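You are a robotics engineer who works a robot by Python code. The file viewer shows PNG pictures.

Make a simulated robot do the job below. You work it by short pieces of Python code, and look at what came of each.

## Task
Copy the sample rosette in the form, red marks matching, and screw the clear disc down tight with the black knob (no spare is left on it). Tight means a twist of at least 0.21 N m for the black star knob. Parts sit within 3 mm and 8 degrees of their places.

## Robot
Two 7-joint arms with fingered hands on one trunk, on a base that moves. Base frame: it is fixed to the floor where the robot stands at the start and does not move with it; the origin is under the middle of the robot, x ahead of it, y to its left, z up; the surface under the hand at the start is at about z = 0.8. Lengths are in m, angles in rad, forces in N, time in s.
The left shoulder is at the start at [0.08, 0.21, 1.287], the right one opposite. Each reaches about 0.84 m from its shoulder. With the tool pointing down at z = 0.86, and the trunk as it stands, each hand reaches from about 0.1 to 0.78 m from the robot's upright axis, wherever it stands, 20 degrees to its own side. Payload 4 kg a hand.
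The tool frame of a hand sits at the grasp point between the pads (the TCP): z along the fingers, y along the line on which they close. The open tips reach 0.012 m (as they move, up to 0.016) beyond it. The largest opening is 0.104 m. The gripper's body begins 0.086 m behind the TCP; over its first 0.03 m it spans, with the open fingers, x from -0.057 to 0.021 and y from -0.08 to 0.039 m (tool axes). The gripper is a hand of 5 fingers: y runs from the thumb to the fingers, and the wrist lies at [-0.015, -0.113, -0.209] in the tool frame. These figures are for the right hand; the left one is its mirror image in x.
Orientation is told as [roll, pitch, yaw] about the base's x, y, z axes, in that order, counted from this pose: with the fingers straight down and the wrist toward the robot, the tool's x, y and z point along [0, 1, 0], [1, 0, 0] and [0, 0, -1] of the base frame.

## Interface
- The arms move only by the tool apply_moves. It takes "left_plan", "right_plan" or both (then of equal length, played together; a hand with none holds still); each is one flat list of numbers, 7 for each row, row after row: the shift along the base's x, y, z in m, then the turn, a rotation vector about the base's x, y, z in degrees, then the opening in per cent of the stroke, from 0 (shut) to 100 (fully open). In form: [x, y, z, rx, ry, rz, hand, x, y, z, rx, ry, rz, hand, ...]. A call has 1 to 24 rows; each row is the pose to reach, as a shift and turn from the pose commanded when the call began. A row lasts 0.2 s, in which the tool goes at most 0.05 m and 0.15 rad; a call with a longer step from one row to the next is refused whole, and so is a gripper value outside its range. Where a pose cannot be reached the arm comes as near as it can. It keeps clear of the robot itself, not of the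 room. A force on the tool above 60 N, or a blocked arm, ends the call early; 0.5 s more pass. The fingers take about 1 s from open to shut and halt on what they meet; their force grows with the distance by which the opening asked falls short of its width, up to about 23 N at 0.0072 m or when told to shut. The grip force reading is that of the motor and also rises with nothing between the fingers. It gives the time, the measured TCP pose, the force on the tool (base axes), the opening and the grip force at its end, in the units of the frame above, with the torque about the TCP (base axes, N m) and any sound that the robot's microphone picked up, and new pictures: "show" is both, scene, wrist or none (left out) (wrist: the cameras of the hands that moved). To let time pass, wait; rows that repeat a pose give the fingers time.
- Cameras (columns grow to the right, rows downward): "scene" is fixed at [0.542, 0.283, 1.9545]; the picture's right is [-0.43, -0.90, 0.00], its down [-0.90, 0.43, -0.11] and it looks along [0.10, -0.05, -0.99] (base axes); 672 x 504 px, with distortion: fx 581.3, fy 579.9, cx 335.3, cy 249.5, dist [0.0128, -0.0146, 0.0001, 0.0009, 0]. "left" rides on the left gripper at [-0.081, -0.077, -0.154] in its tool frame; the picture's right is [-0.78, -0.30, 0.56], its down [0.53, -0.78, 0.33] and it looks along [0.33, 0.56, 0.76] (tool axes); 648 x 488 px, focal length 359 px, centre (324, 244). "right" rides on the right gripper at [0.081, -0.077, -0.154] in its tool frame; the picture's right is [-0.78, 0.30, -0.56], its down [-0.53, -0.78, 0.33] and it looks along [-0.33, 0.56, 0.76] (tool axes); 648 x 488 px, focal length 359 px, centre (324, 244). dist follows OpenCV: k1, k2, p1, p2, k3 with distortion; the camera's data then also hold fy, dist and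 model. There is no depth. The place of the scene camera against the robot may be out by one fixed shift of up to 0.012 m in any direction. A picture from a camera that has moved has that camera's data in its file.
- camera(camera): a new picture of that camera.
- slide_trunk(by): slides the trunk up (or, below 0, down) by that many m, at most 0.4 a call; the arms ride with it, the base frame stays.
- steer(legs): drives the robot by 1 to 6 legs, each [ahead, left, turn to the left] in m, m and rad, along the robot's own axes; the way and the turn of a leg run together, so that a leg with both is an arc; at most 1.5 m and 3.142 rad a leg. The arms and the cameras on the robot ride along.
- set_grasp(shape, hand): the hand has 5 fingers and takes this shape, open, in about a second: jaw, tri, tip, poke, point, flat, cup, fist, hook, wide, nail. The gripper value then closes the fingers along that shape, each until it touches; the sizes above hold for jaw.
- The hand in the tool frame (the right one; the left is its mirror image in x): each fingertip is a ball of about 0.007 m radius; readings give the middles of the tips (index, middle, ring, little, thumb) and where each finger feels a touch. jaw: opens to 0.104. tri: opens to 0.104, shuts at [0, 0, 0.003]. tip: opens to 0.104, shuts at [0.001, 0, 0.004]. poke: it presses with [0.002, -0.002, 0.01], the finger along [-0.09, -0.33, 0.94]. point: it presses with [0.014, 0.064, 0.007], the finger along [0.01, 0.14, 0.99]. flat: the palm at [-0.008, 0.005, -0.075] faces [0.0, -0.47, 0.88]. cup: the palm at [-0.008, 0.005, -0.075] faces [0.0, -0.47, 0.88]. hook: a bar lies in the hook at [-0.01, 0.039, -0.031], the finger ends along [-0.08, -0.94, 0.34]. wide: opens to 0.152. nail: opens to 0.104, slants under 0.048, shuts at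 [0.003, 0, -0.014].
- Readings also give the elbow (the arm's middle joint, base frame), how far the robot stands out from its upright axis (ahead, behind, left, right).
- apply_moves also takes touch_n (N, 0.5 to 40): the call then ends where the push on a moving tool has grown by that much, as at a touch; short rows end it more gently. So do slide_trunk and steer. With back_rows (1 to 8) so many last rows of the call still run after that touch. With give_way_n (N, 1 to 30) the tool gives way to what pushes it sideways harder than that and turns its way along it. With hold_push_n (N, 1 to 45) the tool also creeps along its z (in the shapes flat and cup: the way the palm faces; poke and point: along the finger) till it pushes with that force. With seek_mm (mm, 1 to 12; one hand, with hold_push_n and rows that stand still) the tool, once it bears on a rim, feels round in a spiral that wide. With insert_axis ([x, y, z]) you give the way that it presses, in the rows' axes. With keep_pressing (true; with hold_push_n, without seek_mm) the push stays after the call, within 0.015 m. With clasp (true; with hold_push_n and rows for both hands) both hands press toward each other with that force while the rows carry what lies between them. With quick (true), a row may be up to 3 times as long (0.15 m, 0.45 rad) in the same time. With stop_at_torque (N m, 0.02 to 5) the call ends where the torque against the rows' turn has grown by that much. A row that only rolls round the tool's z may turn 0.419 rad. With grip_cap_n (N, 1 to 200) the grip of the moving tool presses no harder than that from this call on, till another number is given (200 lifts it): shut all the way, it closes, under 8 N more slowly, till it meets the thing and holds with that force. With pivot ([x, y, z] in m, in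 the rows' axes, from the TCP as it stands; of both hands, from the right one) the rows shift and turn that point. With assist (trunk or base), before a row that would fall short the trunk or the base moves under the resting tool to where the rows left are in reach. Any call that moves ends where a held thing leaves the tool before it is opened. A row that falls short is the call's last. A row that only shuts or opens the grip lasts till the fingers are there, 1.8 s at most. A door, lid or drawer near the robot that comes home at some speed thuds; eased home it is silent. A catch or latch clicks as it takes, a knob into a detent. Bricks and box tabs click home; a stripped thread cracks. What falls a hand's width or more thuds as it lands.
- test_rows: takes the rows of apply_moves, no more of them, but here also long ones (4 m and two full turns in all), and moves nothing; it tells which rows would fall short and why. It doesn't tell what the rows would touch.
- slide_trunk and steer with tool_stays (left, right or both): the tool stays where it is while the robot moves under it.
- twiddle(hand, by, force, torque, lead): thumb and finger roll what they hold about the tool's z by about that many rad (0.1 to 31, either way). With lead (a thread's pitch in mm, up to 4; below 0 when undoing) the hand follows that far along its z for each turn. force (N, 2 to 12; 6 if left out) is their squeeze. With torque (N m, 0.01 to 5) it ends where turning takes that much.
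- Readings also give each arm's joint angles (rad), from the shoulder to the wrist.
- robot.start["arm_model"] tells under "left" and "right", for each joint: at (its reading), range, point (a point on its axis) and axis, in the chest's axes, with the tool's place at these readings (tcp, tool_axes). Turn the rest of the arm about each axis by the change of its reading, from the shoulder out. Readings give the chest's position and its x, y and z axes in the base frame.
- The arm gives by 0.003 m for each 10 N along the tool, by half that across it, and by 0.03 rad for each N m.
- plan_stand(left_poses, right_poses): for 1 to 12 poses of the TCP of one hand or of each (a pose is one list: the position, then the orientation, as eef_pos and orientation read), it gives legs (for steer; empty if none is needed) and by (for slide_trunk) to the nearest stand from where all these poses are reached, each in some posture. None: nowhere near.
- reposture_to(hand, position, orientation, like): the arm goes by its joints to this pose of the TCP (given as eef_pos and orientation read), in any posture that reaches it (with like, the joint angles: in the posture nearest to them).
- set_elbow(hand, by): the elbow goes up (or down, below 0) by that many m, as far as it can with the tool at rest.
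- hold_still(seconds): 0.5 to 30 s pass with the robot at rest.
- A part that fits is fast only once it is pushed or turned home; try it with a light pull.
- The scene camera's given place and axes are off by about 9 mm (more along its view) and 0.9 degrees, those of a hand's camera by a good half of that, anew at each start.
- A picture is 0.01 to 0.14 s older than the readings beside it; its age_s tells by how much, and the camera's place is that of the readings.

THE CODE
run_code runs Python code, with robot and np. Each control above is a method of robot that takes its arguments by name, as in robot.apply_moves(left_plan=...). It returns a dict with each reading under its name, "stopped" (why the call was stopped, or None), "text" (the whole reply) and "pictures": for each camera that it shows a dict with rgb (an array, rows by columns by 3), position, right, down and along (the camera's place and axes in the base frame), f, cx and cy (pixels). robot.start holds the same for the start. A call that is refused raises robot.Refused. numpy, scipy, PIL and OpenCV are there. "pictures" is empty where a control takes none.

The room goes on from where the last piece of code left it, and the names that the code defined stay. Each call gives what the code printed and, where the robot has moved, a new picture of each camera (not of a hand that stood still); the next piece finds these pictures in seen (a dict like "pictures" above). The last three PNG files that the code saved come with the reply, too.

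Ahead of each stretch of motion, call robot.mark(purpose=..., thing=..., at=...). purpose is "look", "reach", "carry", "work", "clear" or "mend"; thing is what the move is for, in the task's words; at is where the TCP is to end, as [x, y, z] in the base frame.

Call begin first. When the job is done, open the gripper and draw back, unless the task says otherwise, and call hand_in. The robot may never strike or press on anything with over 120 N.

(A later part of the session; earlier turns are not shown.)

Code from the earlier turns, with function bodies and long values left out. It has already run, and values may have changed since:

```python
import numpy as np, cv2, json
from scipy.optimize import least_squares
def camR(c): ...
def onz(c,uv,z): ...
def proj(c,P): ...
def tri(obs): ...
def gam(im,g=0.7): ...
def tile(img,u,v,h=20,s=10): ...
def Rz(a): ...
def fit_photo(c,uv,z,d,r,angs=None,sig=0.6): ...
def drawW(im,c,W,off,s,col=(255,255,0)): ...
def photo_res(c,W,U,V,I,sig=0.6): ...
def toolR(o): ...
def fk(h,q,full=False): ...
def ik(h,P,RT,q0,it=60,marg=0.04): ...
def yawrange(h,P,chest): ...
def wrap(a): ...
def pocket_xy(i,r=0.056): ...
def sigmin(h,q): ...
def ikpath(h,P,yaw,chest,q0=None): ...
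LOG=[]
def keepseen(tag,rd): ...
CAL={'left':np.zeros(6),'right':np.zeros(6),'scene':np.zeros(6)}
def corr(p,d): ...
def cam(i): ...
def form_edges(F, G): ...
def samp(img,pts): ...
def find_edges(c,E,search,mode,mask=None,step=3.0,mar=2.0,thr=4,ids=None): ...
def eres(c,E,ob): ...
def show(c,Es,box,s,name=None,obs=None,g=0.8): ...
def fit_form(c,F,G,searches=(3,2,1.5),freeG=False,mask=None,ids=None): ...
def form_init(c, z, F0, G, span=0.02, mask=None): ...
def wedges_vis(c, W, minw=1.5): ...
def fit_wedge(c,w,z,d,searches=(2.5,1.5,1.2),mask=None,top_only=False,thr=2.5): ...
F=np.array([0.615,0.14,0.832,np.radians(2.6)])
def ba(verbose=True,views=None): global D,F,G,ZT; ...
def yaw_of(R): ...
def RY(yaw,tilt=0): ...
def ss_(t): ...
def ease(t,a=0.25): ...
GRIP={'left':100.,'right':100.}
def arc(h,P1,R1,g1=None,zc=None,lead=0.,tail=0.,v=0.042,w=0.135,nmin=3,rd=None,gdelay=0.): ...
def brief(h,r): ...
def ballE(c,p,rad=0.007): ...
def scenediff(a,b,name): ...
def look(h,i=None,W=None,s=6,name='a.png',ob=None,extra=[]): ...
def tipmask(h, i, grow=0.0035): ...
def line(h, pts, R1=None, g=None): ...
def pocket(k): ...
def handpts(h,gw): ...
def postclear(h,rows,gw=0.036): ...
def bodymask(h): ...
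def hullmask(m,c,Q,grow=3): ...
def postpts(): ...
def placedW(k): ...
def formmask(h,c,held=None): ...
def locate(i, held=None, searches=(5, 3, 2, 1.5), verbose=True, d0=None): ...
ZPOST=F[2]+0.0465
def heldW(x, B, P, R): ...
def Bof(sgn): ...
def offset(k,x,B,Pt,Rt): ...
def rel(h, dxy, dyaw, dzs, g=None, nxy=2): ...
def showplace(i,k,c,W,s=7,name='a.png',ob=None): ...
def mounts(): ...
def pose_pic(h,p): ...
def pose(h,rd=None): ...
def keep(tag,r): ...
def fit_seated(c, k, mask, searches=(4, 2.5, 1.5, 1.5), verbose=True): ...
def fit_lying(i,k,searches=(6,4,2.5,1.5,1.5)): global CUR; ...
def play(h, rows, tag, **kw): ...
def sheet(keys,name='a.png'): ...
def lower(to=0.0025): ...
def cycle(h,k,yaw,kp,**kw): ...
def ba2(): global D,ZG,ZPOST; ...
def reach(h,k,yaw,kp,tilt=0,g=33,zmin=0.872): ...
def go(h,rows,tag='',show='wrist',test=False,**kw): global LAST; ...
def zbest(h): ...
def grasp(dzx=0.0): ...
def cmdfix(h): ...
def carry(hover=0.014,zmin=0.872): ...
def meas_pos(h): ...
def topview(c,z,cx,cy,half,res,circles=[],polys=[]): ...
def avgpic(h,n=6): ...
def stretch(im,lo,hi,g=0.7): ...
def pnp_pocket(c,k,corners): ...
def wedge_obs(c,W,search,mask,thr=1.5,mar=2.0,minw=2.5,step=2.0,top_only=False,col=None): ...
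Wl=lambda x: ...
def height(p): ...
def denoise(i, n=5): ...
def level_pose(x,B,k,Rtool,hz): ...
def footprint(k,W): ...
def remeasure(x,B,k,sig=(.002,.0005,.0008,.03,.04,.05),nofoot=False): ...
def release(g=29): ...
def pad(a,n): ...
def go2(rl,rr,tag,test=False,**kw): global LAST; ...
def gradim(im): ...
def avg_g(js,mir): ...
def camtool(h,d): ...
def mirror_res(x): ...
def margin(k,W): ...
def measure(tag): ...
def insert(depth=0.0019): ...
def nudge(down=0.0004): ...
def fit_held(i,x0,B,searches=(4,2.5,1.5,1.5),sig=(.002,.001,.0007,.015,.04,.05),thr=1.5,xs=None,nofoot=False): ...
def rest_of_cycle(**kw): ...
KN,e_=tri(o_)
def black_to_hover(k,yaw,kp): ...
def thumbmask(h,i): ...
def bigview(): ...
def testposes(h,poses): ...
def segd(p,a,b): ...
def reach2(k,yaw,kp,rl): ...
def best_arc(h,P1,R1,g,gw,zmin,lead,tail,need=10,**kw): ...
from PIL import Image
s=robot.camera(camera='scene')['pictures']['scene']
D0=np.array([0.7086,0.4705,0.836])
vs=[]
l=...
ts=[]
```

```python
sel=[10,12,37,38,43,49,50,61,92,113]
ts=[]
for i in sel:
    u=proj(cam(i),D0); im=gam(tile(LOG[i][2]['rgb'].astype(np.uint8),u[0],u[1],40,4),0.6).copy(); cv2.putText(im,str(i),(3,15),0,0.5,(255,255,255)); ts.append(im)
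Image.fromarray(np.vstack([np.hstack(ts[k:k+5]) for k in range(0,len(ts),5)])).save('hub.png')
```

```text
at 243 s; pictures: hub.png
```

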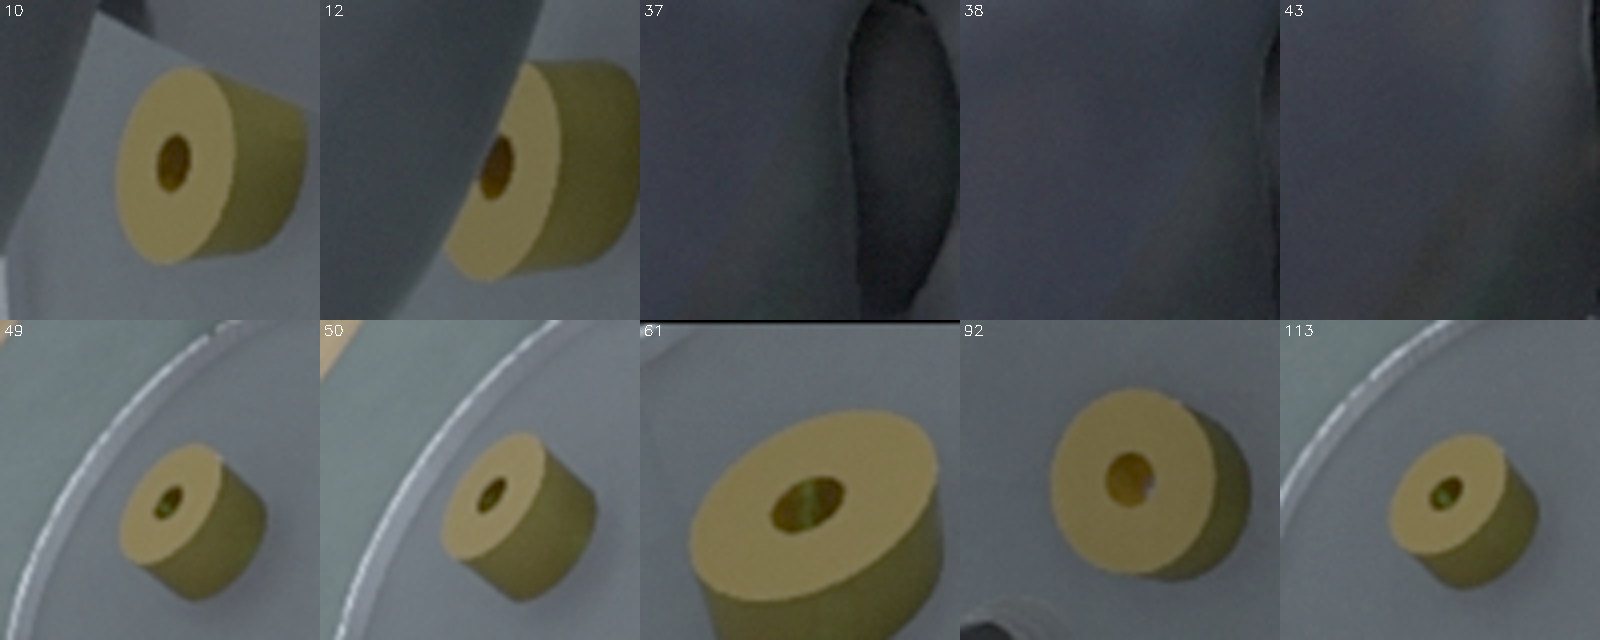

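```python
def circ(C,r,n=72,ax=(0,0,1)):
    ax=np.array(ax,float); ax/=np.linalg.norm(ax); a=np.cross([0,1,0],ax); a/=np.linalg.norm(a); b=np.cross(ax,a); t=np.arange(n)*2*np.pi/n
    return np.array(C)+r*(np.cos(t)[:,None]*a+np.sin(t)[:,None]*b)
def circE(C,r,n=48,ax=(0,0,1)):
    q=circ(C,r,n,ax); return np.stack([q,np.roll(q,-1,0)],1)
def circ_obs(c,C,r,search,n=60,ax=(0,0,1),near=False,thr=5,mask=None):
    img=cv2.GaussianBlur(c['rgb'].astype(np.float32),(0,0),0.5); Q=circ(C,r,n,ax); uv=proj(c,Q); t=np.roll(uv,-1,0)-np.roll(uv,1,0); t/=np.linalg.norm(t,axis=1,keepdims=True); nn=np.c_[t[:,1],-t[:,0]]
    ss=np.arange(-search-1,search+1.01,0.25); out=[]; H,W=img.shape[:2]
    for j in range(n):
        if near and np.dot(Q[j]-C,c['position']-Q[j])<0.15*r*np.linalg.norm((c['position']-Q[j])[:2]): continue
        m=uv[j]
        if not(5<m[0]<W-6 and 5<m[1]<H-6): continue
        if mask is not None and mask[int(round(m[1])),int(round(m[0]))]: continue
        pr=samp(img,m+ss[:,None,None]*nn[j]+np.array([-.5,0,.5])[None,:,None]*t[j]).mean(1); g=np.linalg.norm(pr[4:]-pr[:-4],axis=1)/1.732; sm=ss[2:-2]
        pk=[i for i in range(1,len(g)-1) if g[i]>=g[i-1] and g[i]>g[i+1] and g[i]>thr]
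        if not pk: continue
        i=max(pk,key=lambda i:g[i]*np.exp(-0.5*(sm[i]/search)**2)); a,b=max(0,i-3),min(len(g),i+4); w=np.clip(g[a:b]-0.6*g[i],0,None); d=(w*sm[a:b]).sum()/w.sum()
        out.append((j,*(m+d*nn[j]),*nn[j]))
    return np.array(out).reshape(-1,5)
def circ_res(c,C,r,ob,n=60,ax=(0,0,1)):
    if len(ob)==0: return np.zeros(0)
    uv=proj(c,circ(C,r,n,ax))[ob[:,0].astype(int)]; return ((ob[:,1:3]-uv)*ob[:,3:5]).sum(1)
rob=lambda e,k=0.6: np.sign(e)*np.sqrt(k*k*np.log1p((e/k)**2))
hole={10:(174,163),49:(168,182),50:(171,175),61:(167,184),92:(169,159),113:(166,173)}
ob=[]
for i,(a,b) in hole.items():
    u=np.round(proj(cam(i),D0)); ob.append((cam(i),u-40+(np.array([a,b])+.5)/4-.5))
X,e=tri(ob); print(X,e)
x=np.r_[X,0.0155,0.0045,0.019]; sh={i:np.zeros(3) for i in hole}
for s in (4,2.5,1.5):
    O={}
    for i in hole:
        c=cam(i); C=x[:3]+sh[i]; O[i]=(circ_obs(c,C,x[3],s),circ_obs(c,C,x[4],min(s,2),n=24),circ_obs(c,C-[0,0,x[5]],x[3],s,near=True,thr=3))
    def f(y):
        o=[]
        for k,i in enumerate(hole):
            c=cam(i); d=y[6+3*k:9+3*k]; C=y[:3]+d
            o+=[rob(circ_res(c,C,y[3],O[i][0])),rob(circ_res(c,C,y[4],O[i][1],24)),rob(circ_res(c,C-[0,0,y[5]],y[3],O[i][2])),d/0.0007]
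        return np.concatenate(o)
    y=least_squares(f,np.r_[x,np.concatenate([sh[i] for i in hole])],x_scale=1e-3).x; x=y[:6]; sh={i:y[6+3*k:9+3*k] for k,i in enumerate(hole)}
    print(np.round(x,4),[np.round(v*1e3,1) for v in sh.values()])
HUB=x.copy()
ts=[]
for i in hole:
    c=cam(i); C=x[:3]+sh[i]; u=np.round(proj(c,C-[0,0,.008])); u=np.maximum(u,45)
    ts.append(show(c,[(circE(C,x[3]),(0,255,255)),(circE(C,x[4]),(0,255,255)),(circE(C-[0,0,x[5]],x[3]),(255,0,255))],(u[0]-45,u[1]-45,u[0]+45,u[1]+45),5))
Image.fromarray(np.vstack([np.hstack(ts[:3]),np.hstack(ts[3:])])).save('hub.png')
```

```text
[0.70879494 0.47150248 0.83210469] [array([ 0.6, -1.3]), array([ 0.9, -1.7]), array([0.6, 0.1]), array([-1.4, -1. ]), array([-0.3,  1.7]), array([-0.3,  0.5])]
[0.7087 0.4715 0.8321 0.015  0.0043 0.0156] [array([-0.7,  0.2,  0.4]), array([-0.1,  1.6, -0.4]), array([0.1, 0.2, 0.3]), array([-0.3, -0.9, -0.3]), array([ 0.8, -0.7, -0.1]), array([ 0.1, -0.4,  0.1])]
[0.7088 0.4715 0.832  0.015  0.0044 0.0157] [array([-0.8,  0.2,  0.5]), array([-0.2,  1.6, -0.4]), array([0.2, 0.2, 0.3]), array([-0.2, -0.9, -0.4]), array([ 0.8, -0.7, -0.1]), array([ 0.2, -0.4,  0.1])]
[0.7088 0.4715 0.832  0.015  0.0044 0.0157] [array([-0.8,  0.2,  0.5]), array([-0.2,  1.6, -0.4]), array([0.2, 0.3, 0.3]), array([-0.2, -0.9, -0.4]), array([ 0.8, -0.7, -0.1]), array([ 0.2, -0.4,  0.1])]
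at 243 s; pictures: hub.png
```

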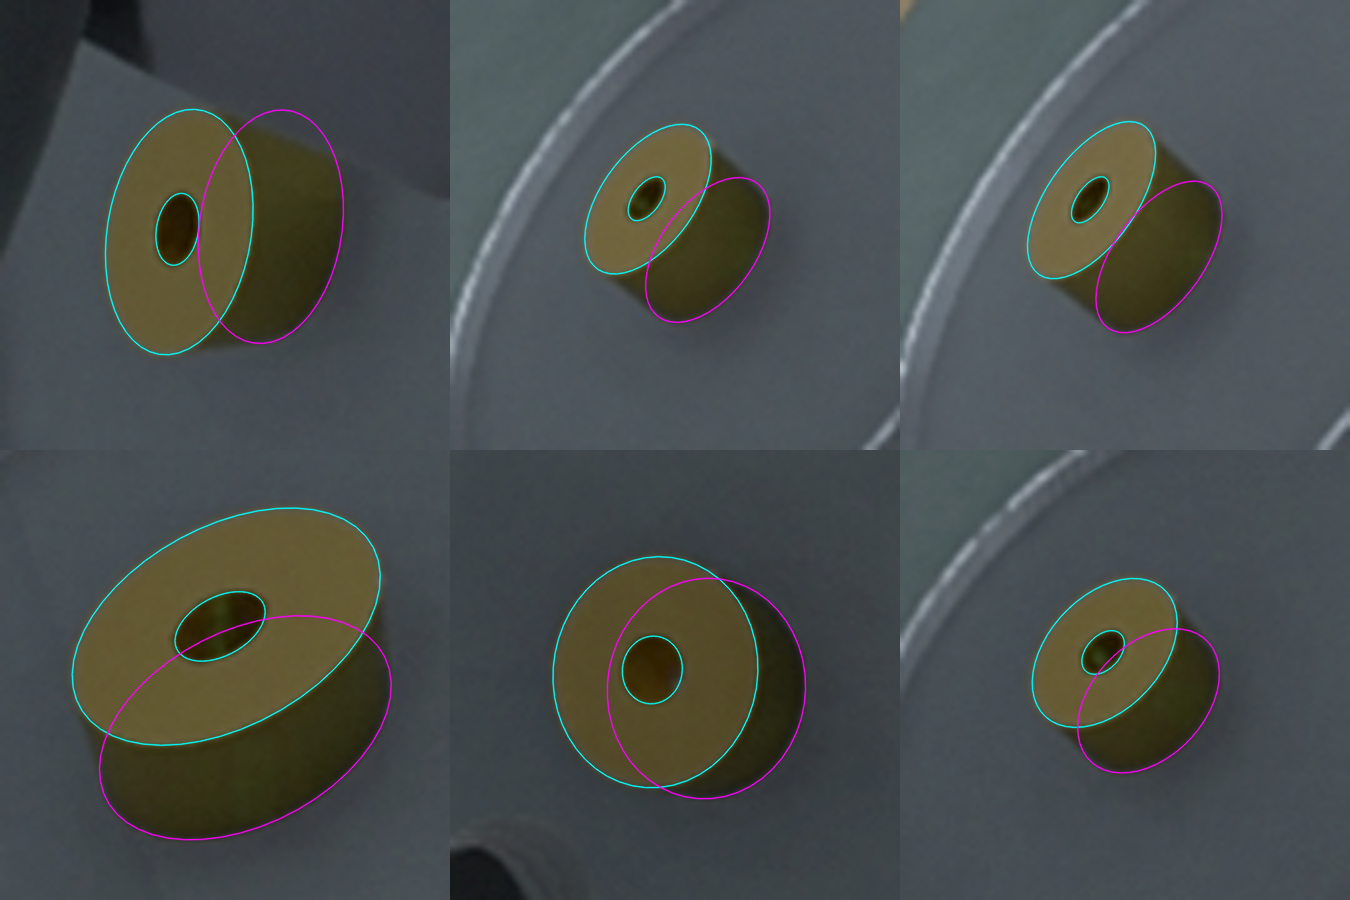

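```python
PT=np.array([F[0],F[1],ZPOST]); vs=[]
for i,l in enumerate(LOG):
    if l[1]=='scene': continue
    c=cam(i); q=(PT-c['position'])@camR(c).T
    if q[2]<=0: continue
    u=proj(c,PT)
    if 30<u[0]<620 and 30<u[1]<460: vs.append((np.linalg.norm(q),i,l[0],l[1]))
vs.sort(); print([(round(a,3),b,c_,d) for a,b,c_,d in vs[:24]])
ts=[]
for d,i,t,h in vs[:24]:
    u=proj(cam(i),PT-[0,0,0.015]); im=gam(tile(LOG[i][2]['rgb'].astype(np.uint8),u[0],u[1],45,3),0.6).copy(); cv2.putText(im,str(i),(3,15),0,0.5,(255,255,255)); ts.append(im)
Image.fromarray(np.vstack([np.hstack(ts[k:k+6]) for k in range(0,len(ts),6)])).save('post.png')
```

```text
[(np.float64(0.147), 16, 'in G4', 'left'), (np.float64(0.147), 17, 'open G4', 'left'), (np.float64(0.147), 48, 'open C3', 'left'), (np.float64(0.147), 47, 'in C3', 'left'), (np.float64(0.147), 23, 'open R1', 'left'), (np.float64(0.148), 22, 'in R1', 'left'), (np.float64(0.149), 66, 'open R3', 'left'), (np.float64(0.149), 65, 'in R3', 'left'), (np.float64(0.15), 85, 'open K3', 'left'), (np.float64(0.15), 86, 'regrip K3', 'left'), (np.float64(0.15), 14, 'low G4', 'left'), (np.float64(0.15), 15, 'again', 'left'), (np.float64(0.15), 84, 'in K3', 'left'), (np.float64(0.151), 21, 'low R1', 'left'), (np.float64(0.151), 100, 'open G2', 'right'), (np.float64(0.151), 64, 'low R3', 'left'), (np.float64(0.151), 99, 'in G2', 'right'), (np.float64(0.151), 131, 'in C1', 'right'), (np.float64(0.151), 46, 'low C3', 'left'), (np.float64(0.151), 132, 'open C1', 'right'), (np.float64(0.153), 97, 'low G2', 'right'), (np.float64(0.153), 98, 'in G2', 'right'), (np.float64(0.153), 126, 'open C2', 'right'), (np.float64(0.153), 83, 'low K3', 'left')]
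at 243 s; pictures: post.png
```

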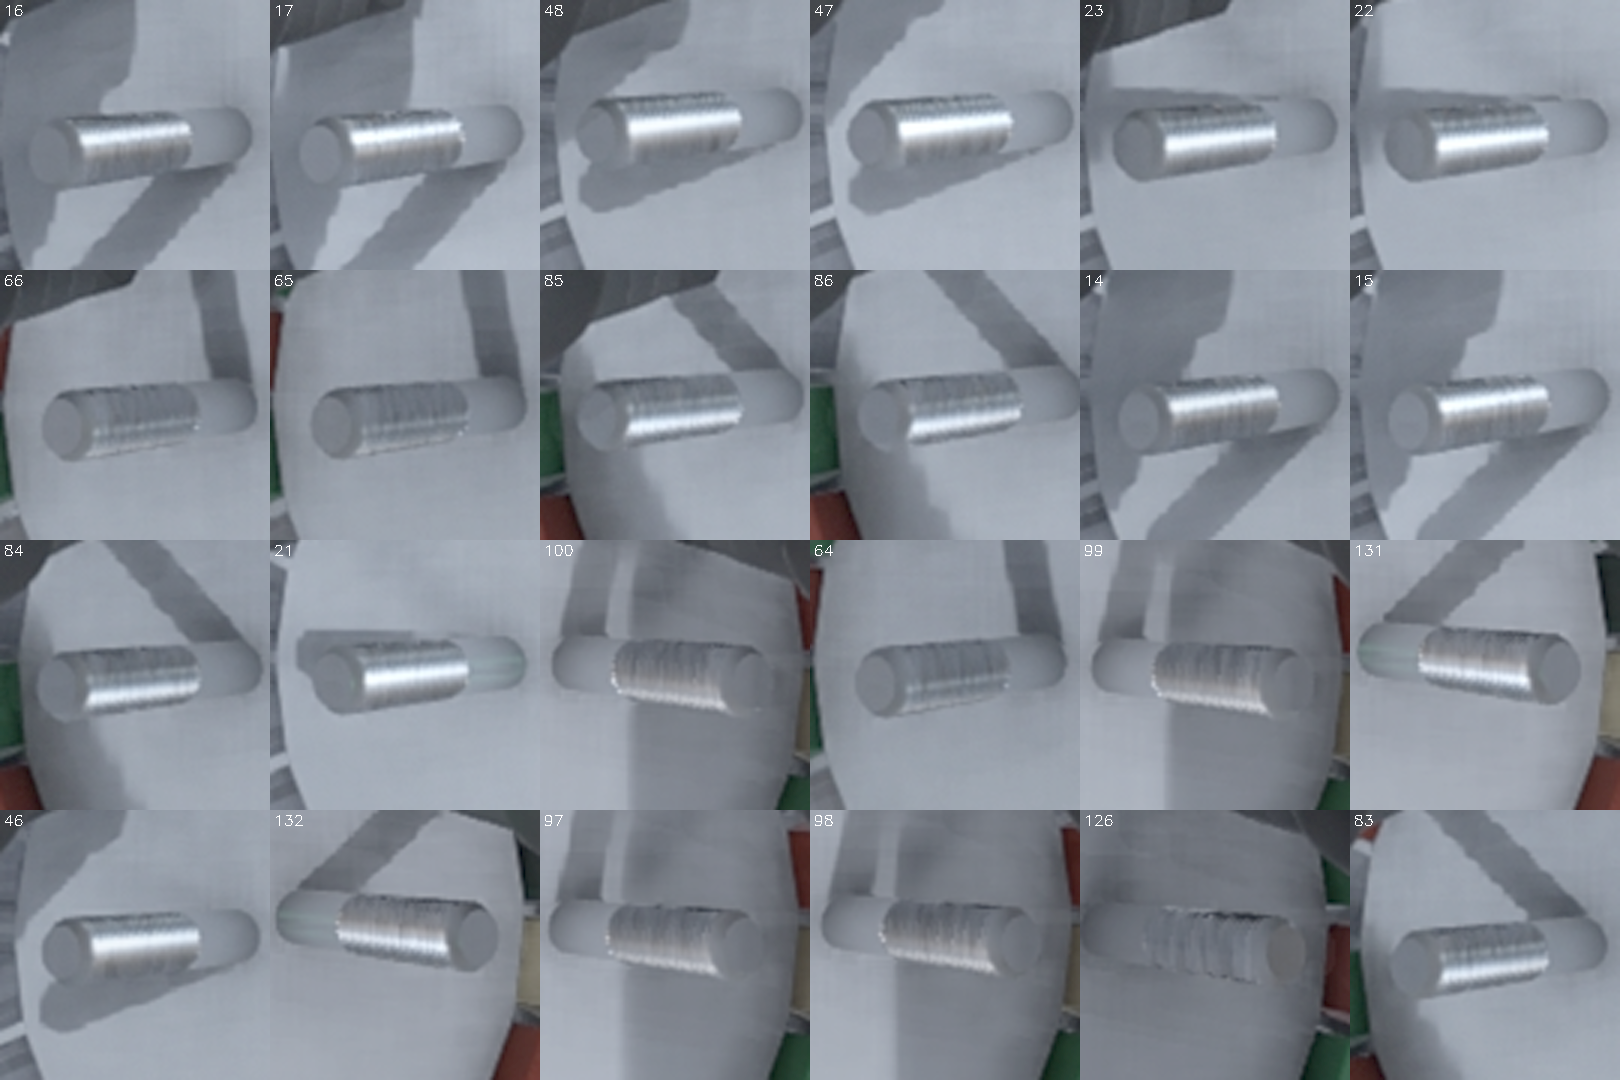

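```python
denoise(132,8)
CL={}
for i in [17,48,23,66,85,100,132,126]:
    try: CL[i]=locate(i,None)[0]
    except Exception as e: print(i,e)
def unwrap(c,r=0.004,z0=0.826,z1=0.878,res=0.00006,C=None):
    C=F[:2] if C is None else C
    d=c['position'][:2]-C; a0=np.arctan2(d[1],d[0]); zz=np.arange(z0,z1,res); aa=a0+np.linspace(-1.5,1.5,120)
    A,Z=np.meshgrid(aa,zz,indexing='ij'); uv=proj(c,np.c_[C[0]+r*np.cos(A.ravel()),C[1]+r*np.sin(A.ravel()),Z.ravel()])
    return cv2.remap(c['rgb'].astype(np.float32),uv[:,0].reshape(A.shape).astype(np.float32),uv[:,1].reshape(A.shape).astype(np.float32),cv2.INTER_CUBIC),zz
ims=[]
for i,c in CL.items():
    im,zz=unwrap(c); ims.append(stretch(im,40,220,0.9))
    g=im.mean(2)[:, (zz>0.848)&(zz<0.870)]; g=g-cv2.GaussianBlur(g,(0,0),25); P_=(abs(np.fft.rfft(g*np.hanning(g.shape[1]),4096,axis=1))**2).mean(0); fr=np.fft.rfftfreq(4096,0.06)
    m=(fr>0.25)&(fr<2); k=np.argsort(-P_[m]*np.r_[0,(P_[m][1:-1]>P_[m][2:])&(P_[m][1:-1]>P_[m][:-2]),0])[:3]; print(i,np.round(1/fr[m][k],2),np.round(P_[m][k]/P_[m].mean(),1))
Image.fromarray(np.vstack(ims)).save('post.png')
```

```text
form fit n 113 med 0.1 inl 1.0 tool seen-read mm [-1.2 -0.7 -1.1] deg [-0.04  0.05  0.02]
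 form fit n 113 med 0.05 inl 1.0 tool seen-read mm [-0.7  1.   0.7] deg [0.03 0.02 0.05]
 form fit n 113 med 0.05 inl 1.0 tool seen-read mm [-0.2 -0.1 -0.9] deg [-0.01  0.04  0.03]
 form fit n 109 med 0.04 inl 1.0 tool seen-read mm [ 1.   0.5 -0.3] deg [ 0.03 -0.05  0.  ]
 form fit n 109 med 0.05 inl 1.0 tool seen-read mm [ 0.1 -0.8  0.8] deg [-0.02 -0.03 -0.01]
 form fit n 108 med 0.05 inl 1.0 tool seen-read mm [-0.1 -0.5 -0.4] deg [-0.03  0.   -0.04]
 form fit n 106 med 0.08 inl 1.0 tool seen-read mm [-0.2 -2.   0.4] deg [-0.08 -0.03 -0.07]
 form fit n 103 med 0.06 inl 1.0 tool seen-read mm [-0.5 -1.2  0.4] deg [-0.05  0.02 -0.06]
17 [3.23 2.19 1.25] [11.8  3.9  0.2]
48 [3.28 2.05 2.53] [7.  5.8 5.4]
23 [2.1  1.25 1.53] [5.5 0.4 0.2]
66 [0.97 0.8  0.72] [0. 0. 0.]
85 [3.23 2.3  1.25] [8.9 5.1 0.3]
100 [3.11 2.1  1.48] [9.9 7.  0.5]
132 [2.03 1.55 1.25] [7.  0.5 0.5]
126 [2.86 2.23 1.11] [10.6  3.3  0. ]
at 243 s; pictures: post.png
```

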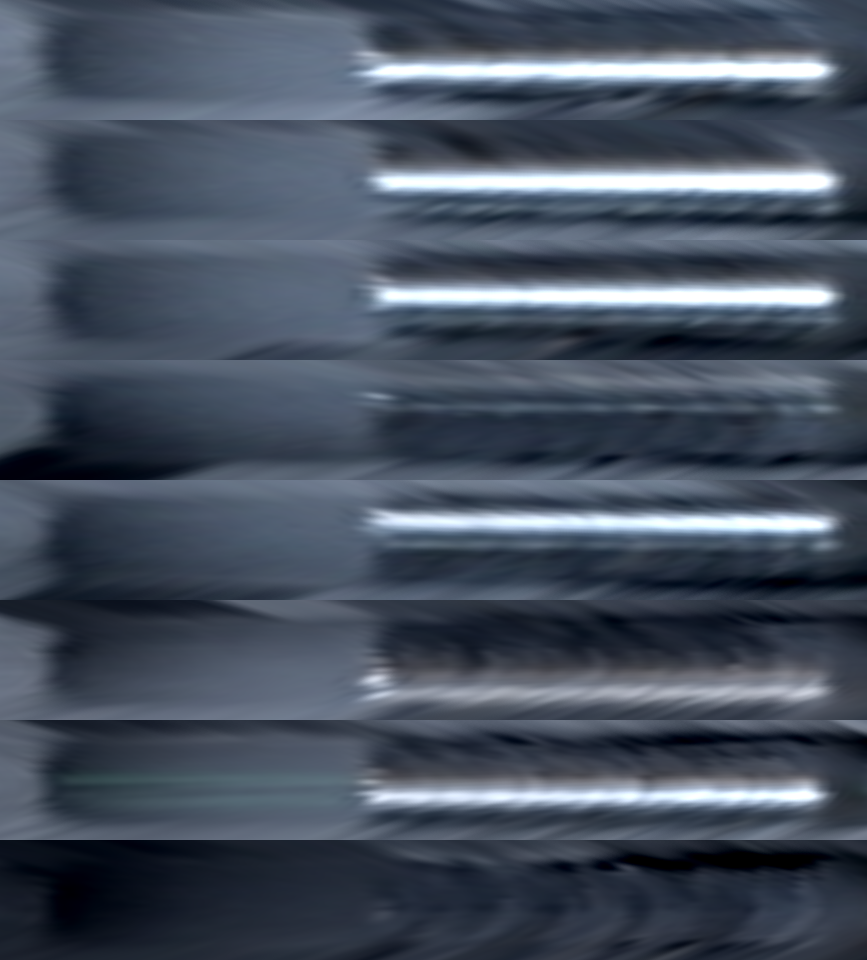

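```python
x=np.r_[F[0],F[1],0.877,0.003]
use=[17,48,23,66,85,132,126,100]
for s in (3,2,1.2,1.0):
    O={i:circ_obs(CL[i],x[:3],x[3],s,n=36,thr=2) for i in use}
    x=least_squares(lambda y:np.concatenate([rob(circ_res(CL[i],y[:3],y[3],O[i],36),0.4) for i in use]),x,x_scale=1e-3).x; print(np.round(x,5))
ts=[]
for i in use:
    c=CL[i]; u=np.round(proj(c,x[:3]-[0,0,.003]))
    ts.append(show(c,[(circE(x[:3],x[3]),(0,255,255)),(circE(x[:3]-[0,0,0.001],0.004),(255,0,255))],(u[0]-20,u[1]-20,u[0]+20,u[1]+20),10))
Image.fromarray(np.vstack([np.hstack(ts[:4]),np.hstack(ts[4:])])).save('post.png')
POST=x.copy()
```

```text
[0.60896 0.14259 0.8771  0.00296]
[0.60898 0.14259 0.87709 0.00295]
[0.60898 0.14259 0.87709 0.00295]
[0.60898 0.14259 0.87709 0.00295]
at 243 s; pictures: post.png
```

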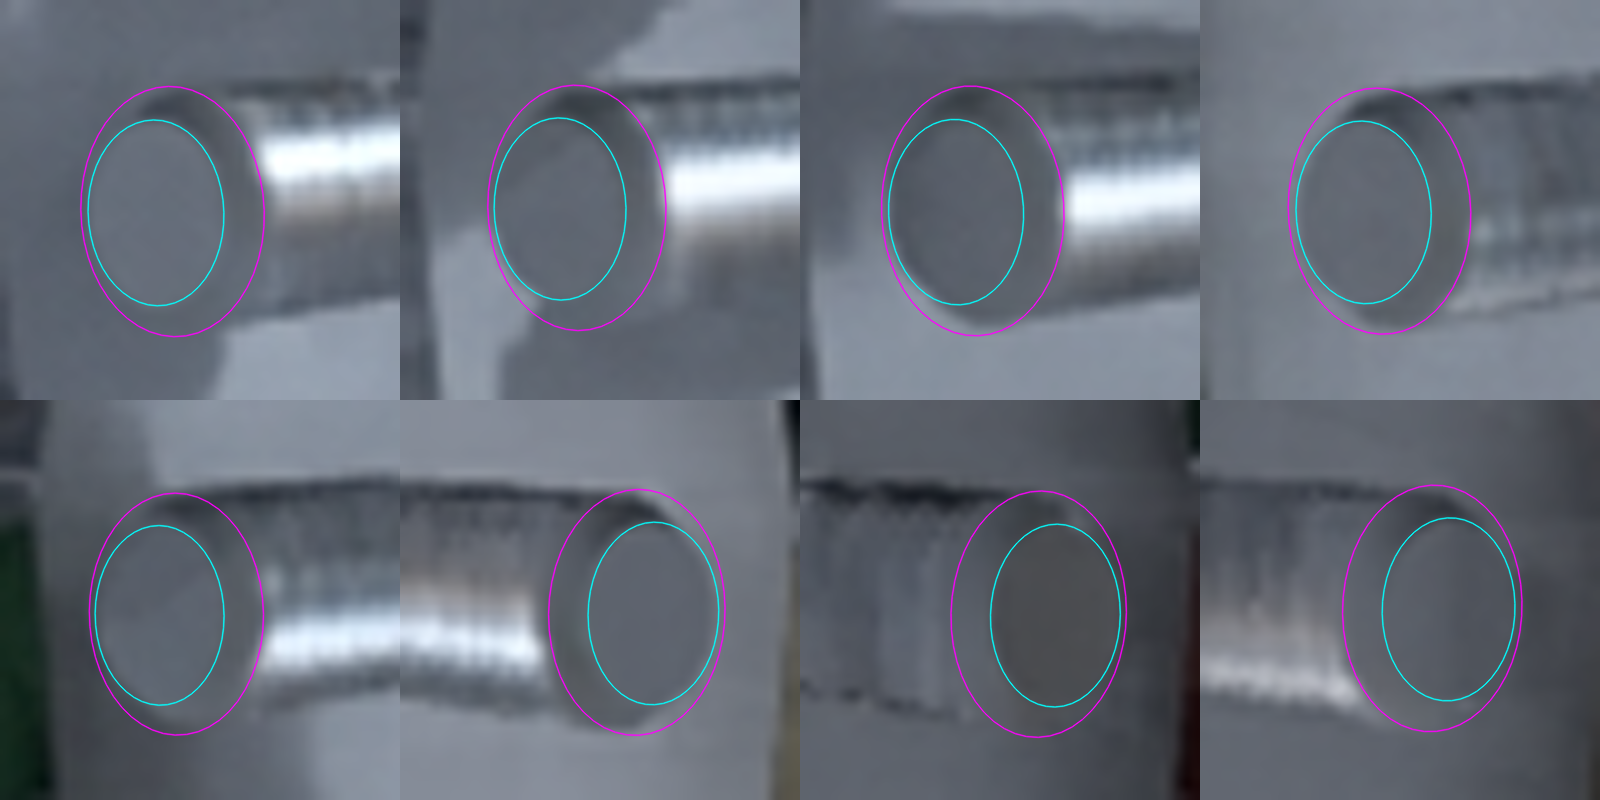

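```python
ZPOST=0.8771
testposes('left',[([HUB[0],HUB[1],0.87],RY(0)),([HUB[0],HUB[1],0.831],RY(0)),([HUB[0],HUB[1],0.91],RY(0)),([POST[0],POST[1],0.91],RY(-25)),([POST[0],POST[1],0.855],RY(-25))])
testposes('right',[([0.635,0.194,0.91],RY(63)),([KN[0],KN[1],0.87],RY(-13)),([KN[0],KN[1],0.83],RY(-13)),([KN[0],KN[1],0.91],RY(-13)),([POST[0],POST[1],0.91],RY(40)),([POST[0],POST[1],0.87],RY(40))])
print(KN)
rowsR=best_arc('right',[KN[0],KN[1],0.868],RY(-13),48,0.036,0.905,2.2,1.0,gdelay=5)
print(np.round(rowsR,3))
```

```text
left hand would fall short: row 4, 5 (row 4: the arm would meet the other arm; short by 0.026 m and 0.035 rad; another posture of the arm reaches the last pose; with assist the robot looks for a place from which the rows are in reach)
left fingertips at the last pose, as now bent (base frame): [[0.64, 0.129, 0.851], [0.611, 0.153, 0.902], [0.614, 0.169, 0.911], [0.618, 0.179, 0.918], [0.579, 0.158, 0.853]]
every row is in reach
right fingertips at the last pose, as now bent (base frame): [[0.627, 0.156, 0.867], [0.612, 0.131, 0.92], [0.62, 0.117, 0.927], [0.627, 0.109, 0.934], [0.592, 0.126, 0.868]]
[ 0.76052106 -0.33891347  0.83302597]
 path rows 20 zc 0.905 post clearance 7 21
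[[  0.      0.      0.018   0.      0.      0.     29.   ]
 [  0.      0.      0.049   0.      0.      0.     29.   ]
 [  0.001  -0.003   0.064  -0.001   0.     -0.459  29.   ]
 [  0.004  -0.016   0.064  -0.003   0.001  -2.322  29.   ]
 [  0.009  -0.04    0.064  -0.007   0.003  -5.618  29.   ]
 [  0.017  -0.073   0.064  -0.012   0.007 -10.348  32.8  ]
 [  0.027  -0.115   0.064  -0.019   0.012 -16.253  36.6  ]
 [  0.037  -0.157   0.064  -0.025   0.017 -22.272  40.4  ]
 [  0.047  -0.199   0.064  -0.03    0.024 -28.292  44.2  ]
 [  0.057  -0.242   0.064  -0.036   0.031 -34.311  48.   ]
 [  0.066  -0.284   0.064  -0.04    0.039 -40.331  48.   ]
 [  0.076  -0.327   0.064  -0.044   0.047 -46.35   48.   ]
 [  0.086  -0.369   0.064  -0.047   0.056 -52.37   48.   ]
 [  0.096  -0.412   0.064  -0.05    0.066 -58.39   48.   ]
 [  0.106  -0.454   0.064  -0.051   0.076 -64.38   48.   ]
 [  0.114  -0.489   0.064  -0.052   0.085 -69.397  48.   ]
 [  0.12   -0.515   0.064  -0.052   0.092 -72.98   48.   ]
 [  0.124  -0.53    0.06   -0.052   0.096 -75.13   48.   ]
 [  0.125  -0.535   0.04   -0.052   0.097 -75.846  48.   ]
 [  0.125  -0.535   0.027  -0.052   0.097 -75.846  48.   ]]
at 243 s; pictures: scene
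```

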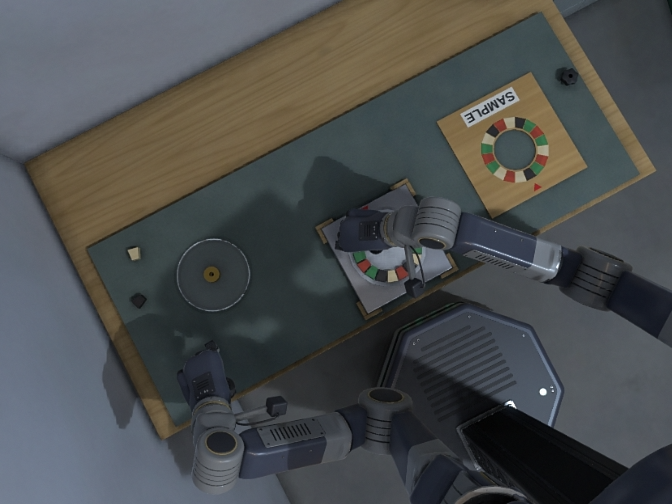

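```python
robot.mark(purpose='reach',thing='clear disc (left hand) and black knob (right hand)',at=[float(HUB[0]),float(HUB[1]),0.866])
r=robot.set_grasp(shape='tri',hand='left'); LAST=r; GRIP['left']=100; print(r['left_fingertips'],r['left_grip_width'])
rowsR=best_arc('right',[KN[0],KN[1],0.868],RY(-13),48,0.036,0.905,2.2,1.0,gdelay=5)
rowsL=arc('left',[HUB[0]-0.0005,HUB[1],0.866],RY(-5),48,zc=0.90,lead=0,tail=1.0,v=0.03,nmin=12)
print(len(rowsL),np.round(rowsL[:,:3],3).tolist())
r=go2(rowsL,rowsR,'pre disc/knob',grip_cap_n=200)
print(r['text'])
```

```text
[[-0.0085, 0.0584, 0.0029], [0.0092, 0.0526, 0.0042], [0.0252, -0.0075, -0.0546], [0.0355, -0.008, -0.0622], [-0.0006, -0.0592, 0.0022]] 0.1004
 path rows 20 zc 0.905 post clearance 7 21
12 [[0.004, -0.001, 0.0], [0.015, -0.003, 0.001], [0.033, -0.008, 0.001], [0.054, -0.012, 0.001], [0.074, -0.017, 0.001], [0.095, -0.022, 0.001], [0.115, -0.027, 0.001], [0.136, -0.031, 0.001], [0.154, -0.036, 0.001], [0.165, -0.038, -0.003], [0.169, -0.039, -0.021], [0.169, -0.039, -0.033]]
left t 248.9 stop None pos [0.7106, 0.4709, 0.8664] ori [ 0.   0.2 -5.1] F [0.5, 0.2, 1.4] w 0.0499 gf 0.0
right t 248.9 stop None pos [0.7614, -0.3421, 0.8676] ori [  0.    0.3 -12.8] F [0.4, 0.4, 0.0] w 0.0478 gf 0.1
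t: 248.9
left_eef_pos: [0.7106, 0.4709, 0.8664]
left_orientation: [0.0, 0.004, -0.089]
left_contact_force: [0.5, 0.2, 1.4]
left_ft_torque: [0.0, -0.02, -0.01]
left_grip_width: 0.0499
left_finger_force: 0.0
left_shape: tri
left_fingertips: [[-0.0079, 0.0315, 0.0041], [0.0097, 0.032, 0.0038], [0.0252, -0.0075, -0.0546], [0.0355, -0.008, -0.0622], [0.0002, -0.0327, 0.0026]]
left_joint angles: [0.367, 0.686, 0.41, 1.223, 0.213, -1.419, -0.826]
left_elbow: [0.3985, 0.2955, 0.9715]
right_eef_pos: [0.7614, -0.3421, 0.8676]
right_orientation: [0.0, 0.005, -0.224]
right_contact_force: [0.4, 0.4, 0.0]
right_ft_torque: [-0.02, -0.01, 0.02]
right_grip_width: 0.0478
right_finger_force: 0.1
right_shape: tip
right_fingertips: [[-0.0001, 0.0322, 0.0045], [-0.0091, -0.0041, -0.0472], [-0.0247, -0.0065, -0.0547], [-0.0369, -0.0078, -0.0614], [0.0005, -0.0335, 0.0031]]
right_joint angles: [0.445, 0.644, -0.154, 1.257, 0.14, -1.251, -0.066]
right_elbow: [0.3789, -0.255, 0.9641]
left joints allow a turn about the tool's z of: [1.222, -2.443]
right joints allow a turn about the tool's z of: [1.92, -1.396]
trunk travel left (down, up): [-0.592, 0.248]
robot x, y, heading: [0.1529, 0.031, 0.002]
stands out: [0.664, 0.27, 0.517, 0.438]
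chest position: [0.1539, 0.0297, 1.2171]
chest axes: [[1.0, 0.0015, -0.0028], [-0.0015, 1.0, -0.0002], [0.0028, 0.0002, 1.0]]
at 249 s; pictures: scene, right, left
```

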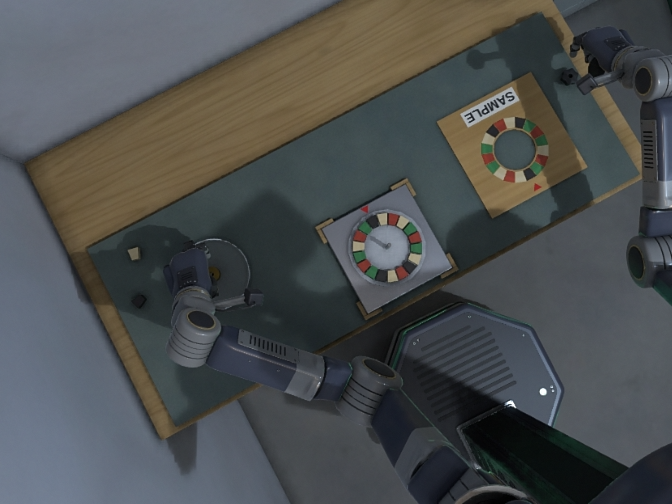

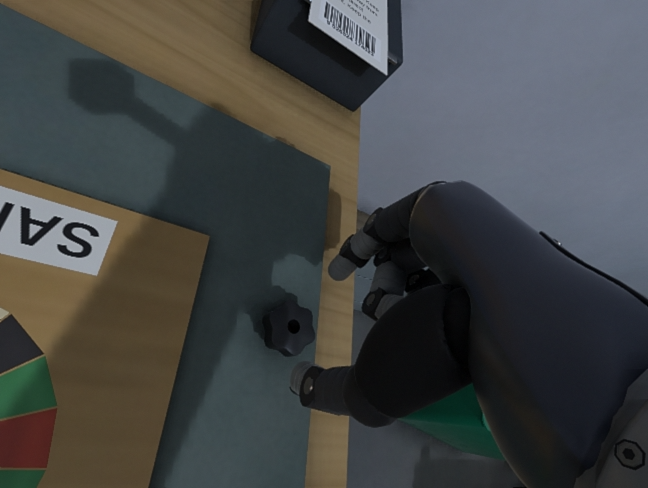

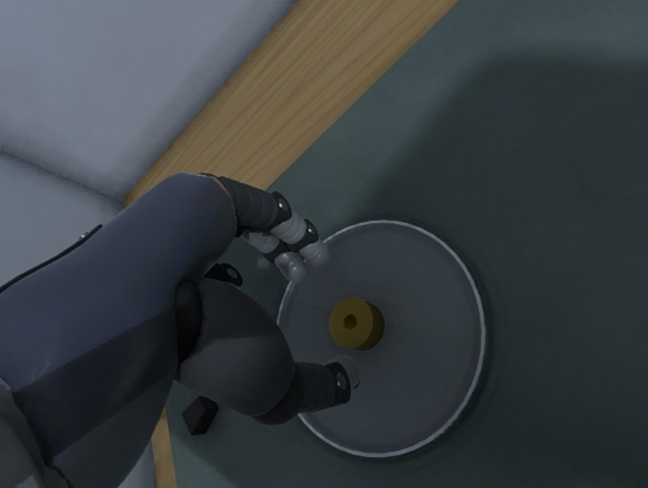

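```python
sp=robot.camera(camera='scene')['pictures']['scene']; sp=dict(sp); sp['rgb']=np.mean([robot.camera(camera='scene')['pictures']['scene']['rgb'].astype(np.float32) for _ in range(6)],0)
cs=corr(sp,CAL['scene'])
def aligned(c,C,z,ang,half=0.11,res=0.0003):
    t=np.arange(-half,half,res); V,U=np.meshgrid(-t,-t,indexing='ij'); a=np.array([np.cos(ang),np.sin(ang)]); b=np.array([-a[1],a[0]])
    XY=np.array(C[:2])+V.ravel()[:,None]*a+U.ravel()[:,None]*b; uv=proj(c,np.c_[XY,np.full(len(XY),z)])
    return gam(np.clip(cv2.remap(c['rgb'].astype(np.float32),uv[:,0].reshape(V.shape).astype(np.float32),uv[:,1].reshape(V.shape).astype(np.float32),cv2.INTER_CUBIC),0,255),0.7)
Sc=onz(cs,(515,150),0.828); Sm=onz(cs,(537.5,187),0.826); Fm=onz(cs,(365,209.5),0.822)
aS=np.arctan2(*(Sm-Sc)[1::-1]); aF=np.arctan2(Fm[1]-F[1],Fm[0]-F[0]); print(Sc,np.degrees(aS),np.degrees(aF))
Image.fromarray(np.hstack([aligned(cs,Sc,0.828,aS),aligned(cs,F,0.837,aF)])).save('cmp.png')
iL=[i for i,l in enumerate(LOG) if l[0]=='pre disc/knob' and l[1]=='left'][0]; iR=[i for i,l in enumerate(LOG) if l[0]=='pre disc/knob' and l[1]=='right'][0]; print(iL,iR)
denoise(iL,4); denoise(iR,10)
Image.fromarray(cv2.resize(stretch(LOG[iR][2]['rgb'][270:400,230:360],5,110,0.7),None,fx=8,fy=8,interpolation=cv2.INTER_CUBIC)).save('knob.png')
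```

```text
[ 0.67325474 -0.17184221  0.828     ] -175.91951731530253 3.036372820512424
134 133
at 249 s; pictures: cmp.png, knob.png
```

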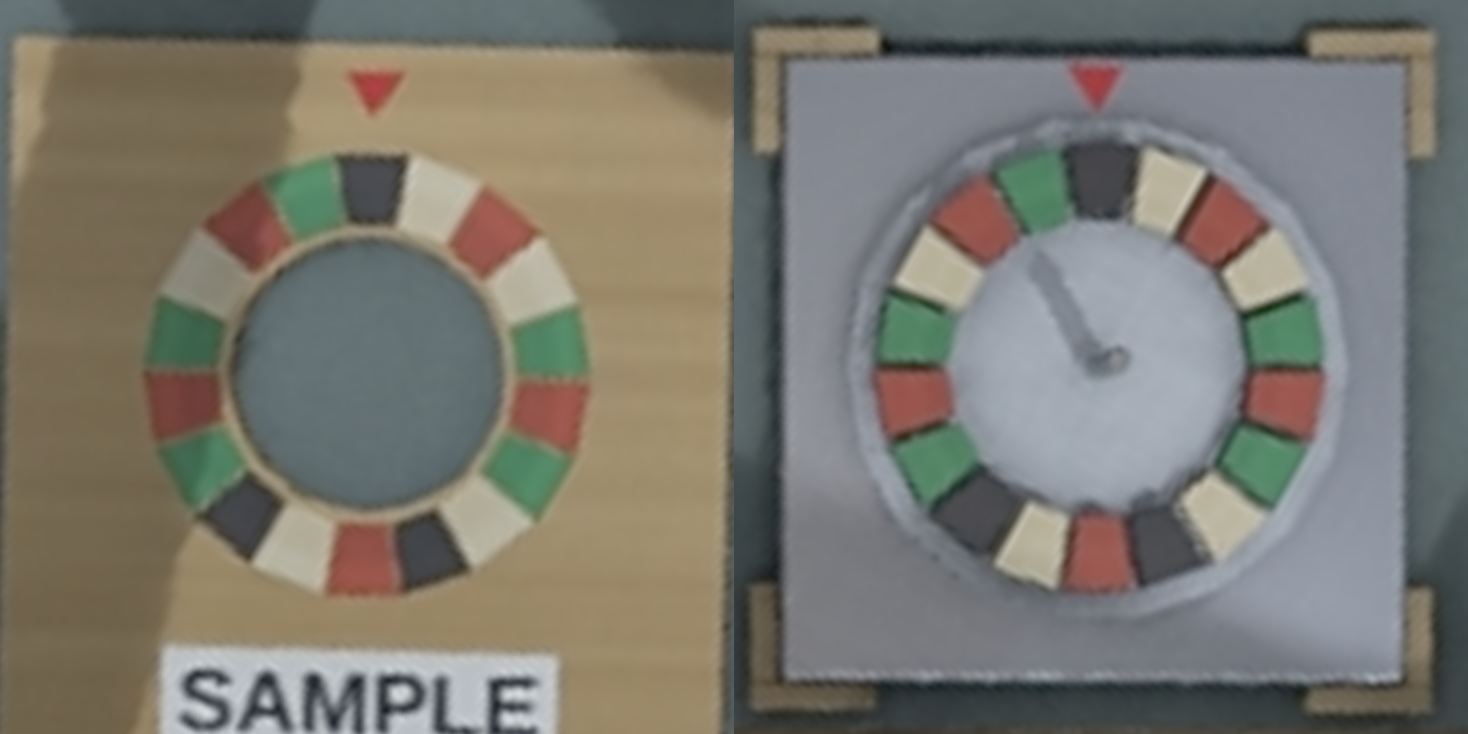

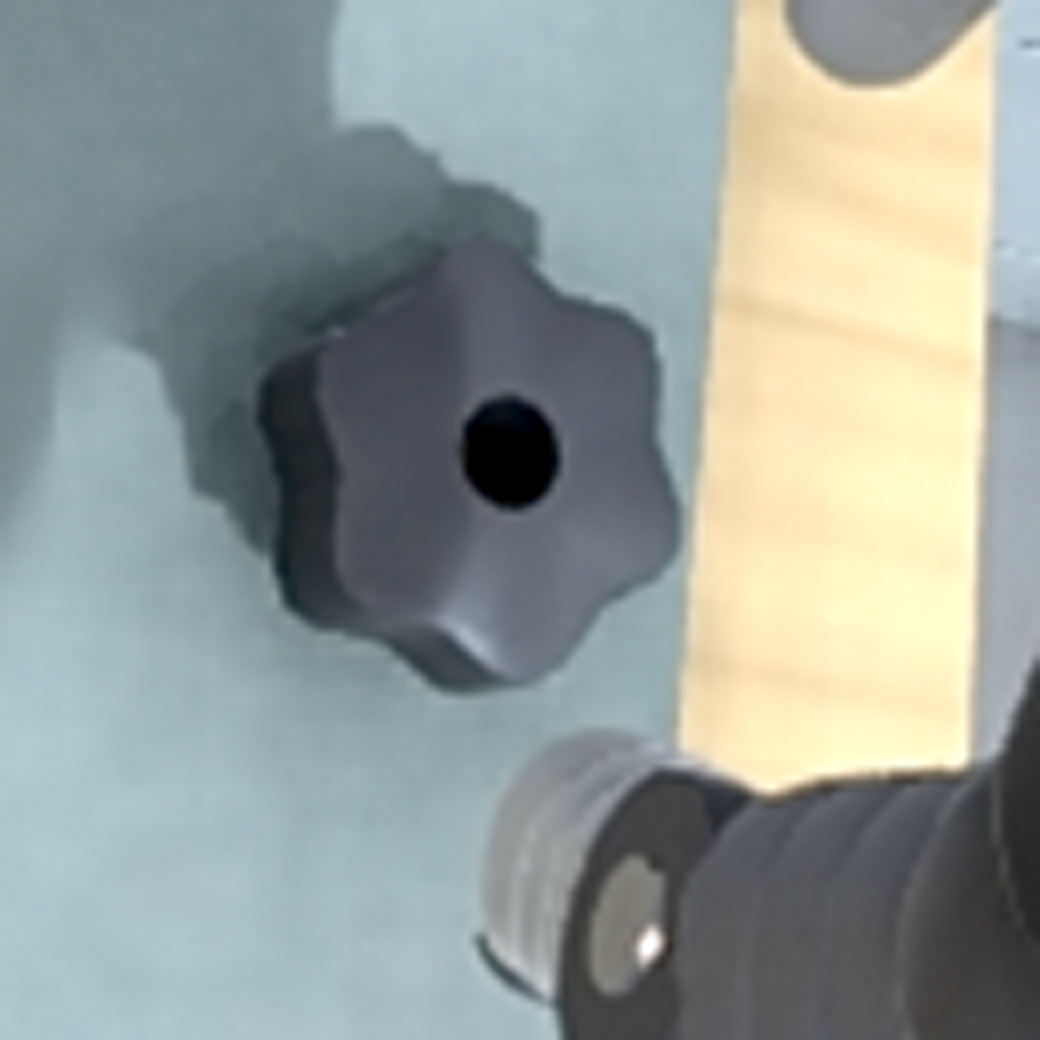

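```python
c=cam(iL); P,R=pose('left')
def fit_disc(c,C0,ax0=(0,0,1),free_ax=False,mask=None,rim=None,searches=(4,2.5,1.5),zfix=None,verbose=True):
    x=np.r_[C0,0,0]; ax0=np.array(ax0,float)
    def un(x):
        ax=ax0+np.r_[x[3:5],0]; ax/=np.linalg.norm(ax); C=x[:3]
        L=[(C,HUB[3],60,False),(C,HUB[4],24,False),(C-ax*HUB[5],HUB[3],60,True)]
        if rim is not None: L.append((C-ax*rim[1],rim[0],120,False))
        return ax,L
    for s in searches:
        ax,L=un(x); O=[circ_obs(c,C,r_,min(s,2) if n==24 else s,n,ax,near,thr=2.5,mask=mask) for C,r_,n,near in L]
        def f(y):
            ax,L=un(y); o=[rob(circ_res(c,C,r_,ob,n,ax),0.4) for (C,r_,n,near),ob in zip(L,O)]
            o.append(y[3:5]/(0.1 if free_ax else 1e-5))
            if zfix is not None: o.append([(y[2]-zfix)/1e-4])
            return np.concatenate(o)
        x=least_squares(f,x,x_scale=1e-3).x
    ax,L=un(x)
    if verbose: print(' disc fit',np.round(x[:3],4),'tilt',np.round(np.degrees(ax[:2]),2),[(len(ob),np.median(abs(circ_res(c,C,r_,ob,n,ax))).round(2)) for (C,r_,n,near),ob in zip(L,O)])
    return x[:3],ax
C,ax=fit_disc(c,HUB[:3]); C2,_=fit_disc(c,HUB[:3],zfix=HUB[2]); print('hub-TCP',np.round((C-P)*1e3,1),np.round((C2-P)*1e3,1),P)
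# radial profile of the rim on the plane of the disc's top
aa=np.radians(np.arange(0,360,1.)); rr=np.arange(0.060,0.082,0.00008); A,Rr=np.meshgrid(aa,rr)
uv=proj(c,np.c_[C[0]+Rr.ravel()*np.cos(A.ravel()),C[1]+Rr.ravel()*np.sin(A.ravel()),np.full(A.size,C[2]-HUB[5])])
im=cv2.remap(c['rgb'].astype(np.float32),uv[:,0].reshape(A.shape).astype(np.float32),uv[:,1].reshape(A.shape).astype(np.float32),cv2.INTER_CUBIC)
Image.fromarray(cv2.resize(stretch(im,10,150),None,fx=4,fy=2)).save('rim.png')
u=proj(c,C); show(c,[(circE(C,HUB[3]),(0,255,255)),(circE(C,HUB[4]),(0,255,255)),(circE(C-[0,0,HUB[5]],HUB[3]),(255,0,255))],(u[0]-90,u[1]-120,u[0]+150,u[1]+150),4,'hub.png',g=0.6);
```

```text
disc fit [0.7098 0.4713 0.8312] tilt [-0. -0.] [(60, np.float64(0.09)), (24, np.float64(0.19)), (25, np.float64(0.08))]
 disc fit [0.7095 0.471  0.832 ] tilt [-0. -0.] [(60, np.float64(0.1)), (24, np.float64(0.18)), (25, np.float64(0.12))]
hub-TCP [ -0.8   1.4 -33.7] [ -1.2   1.  -32.9] [0.71069025 0.46993317 0.86489862]
at 249 s; pictures: rim.png, hub.png
```

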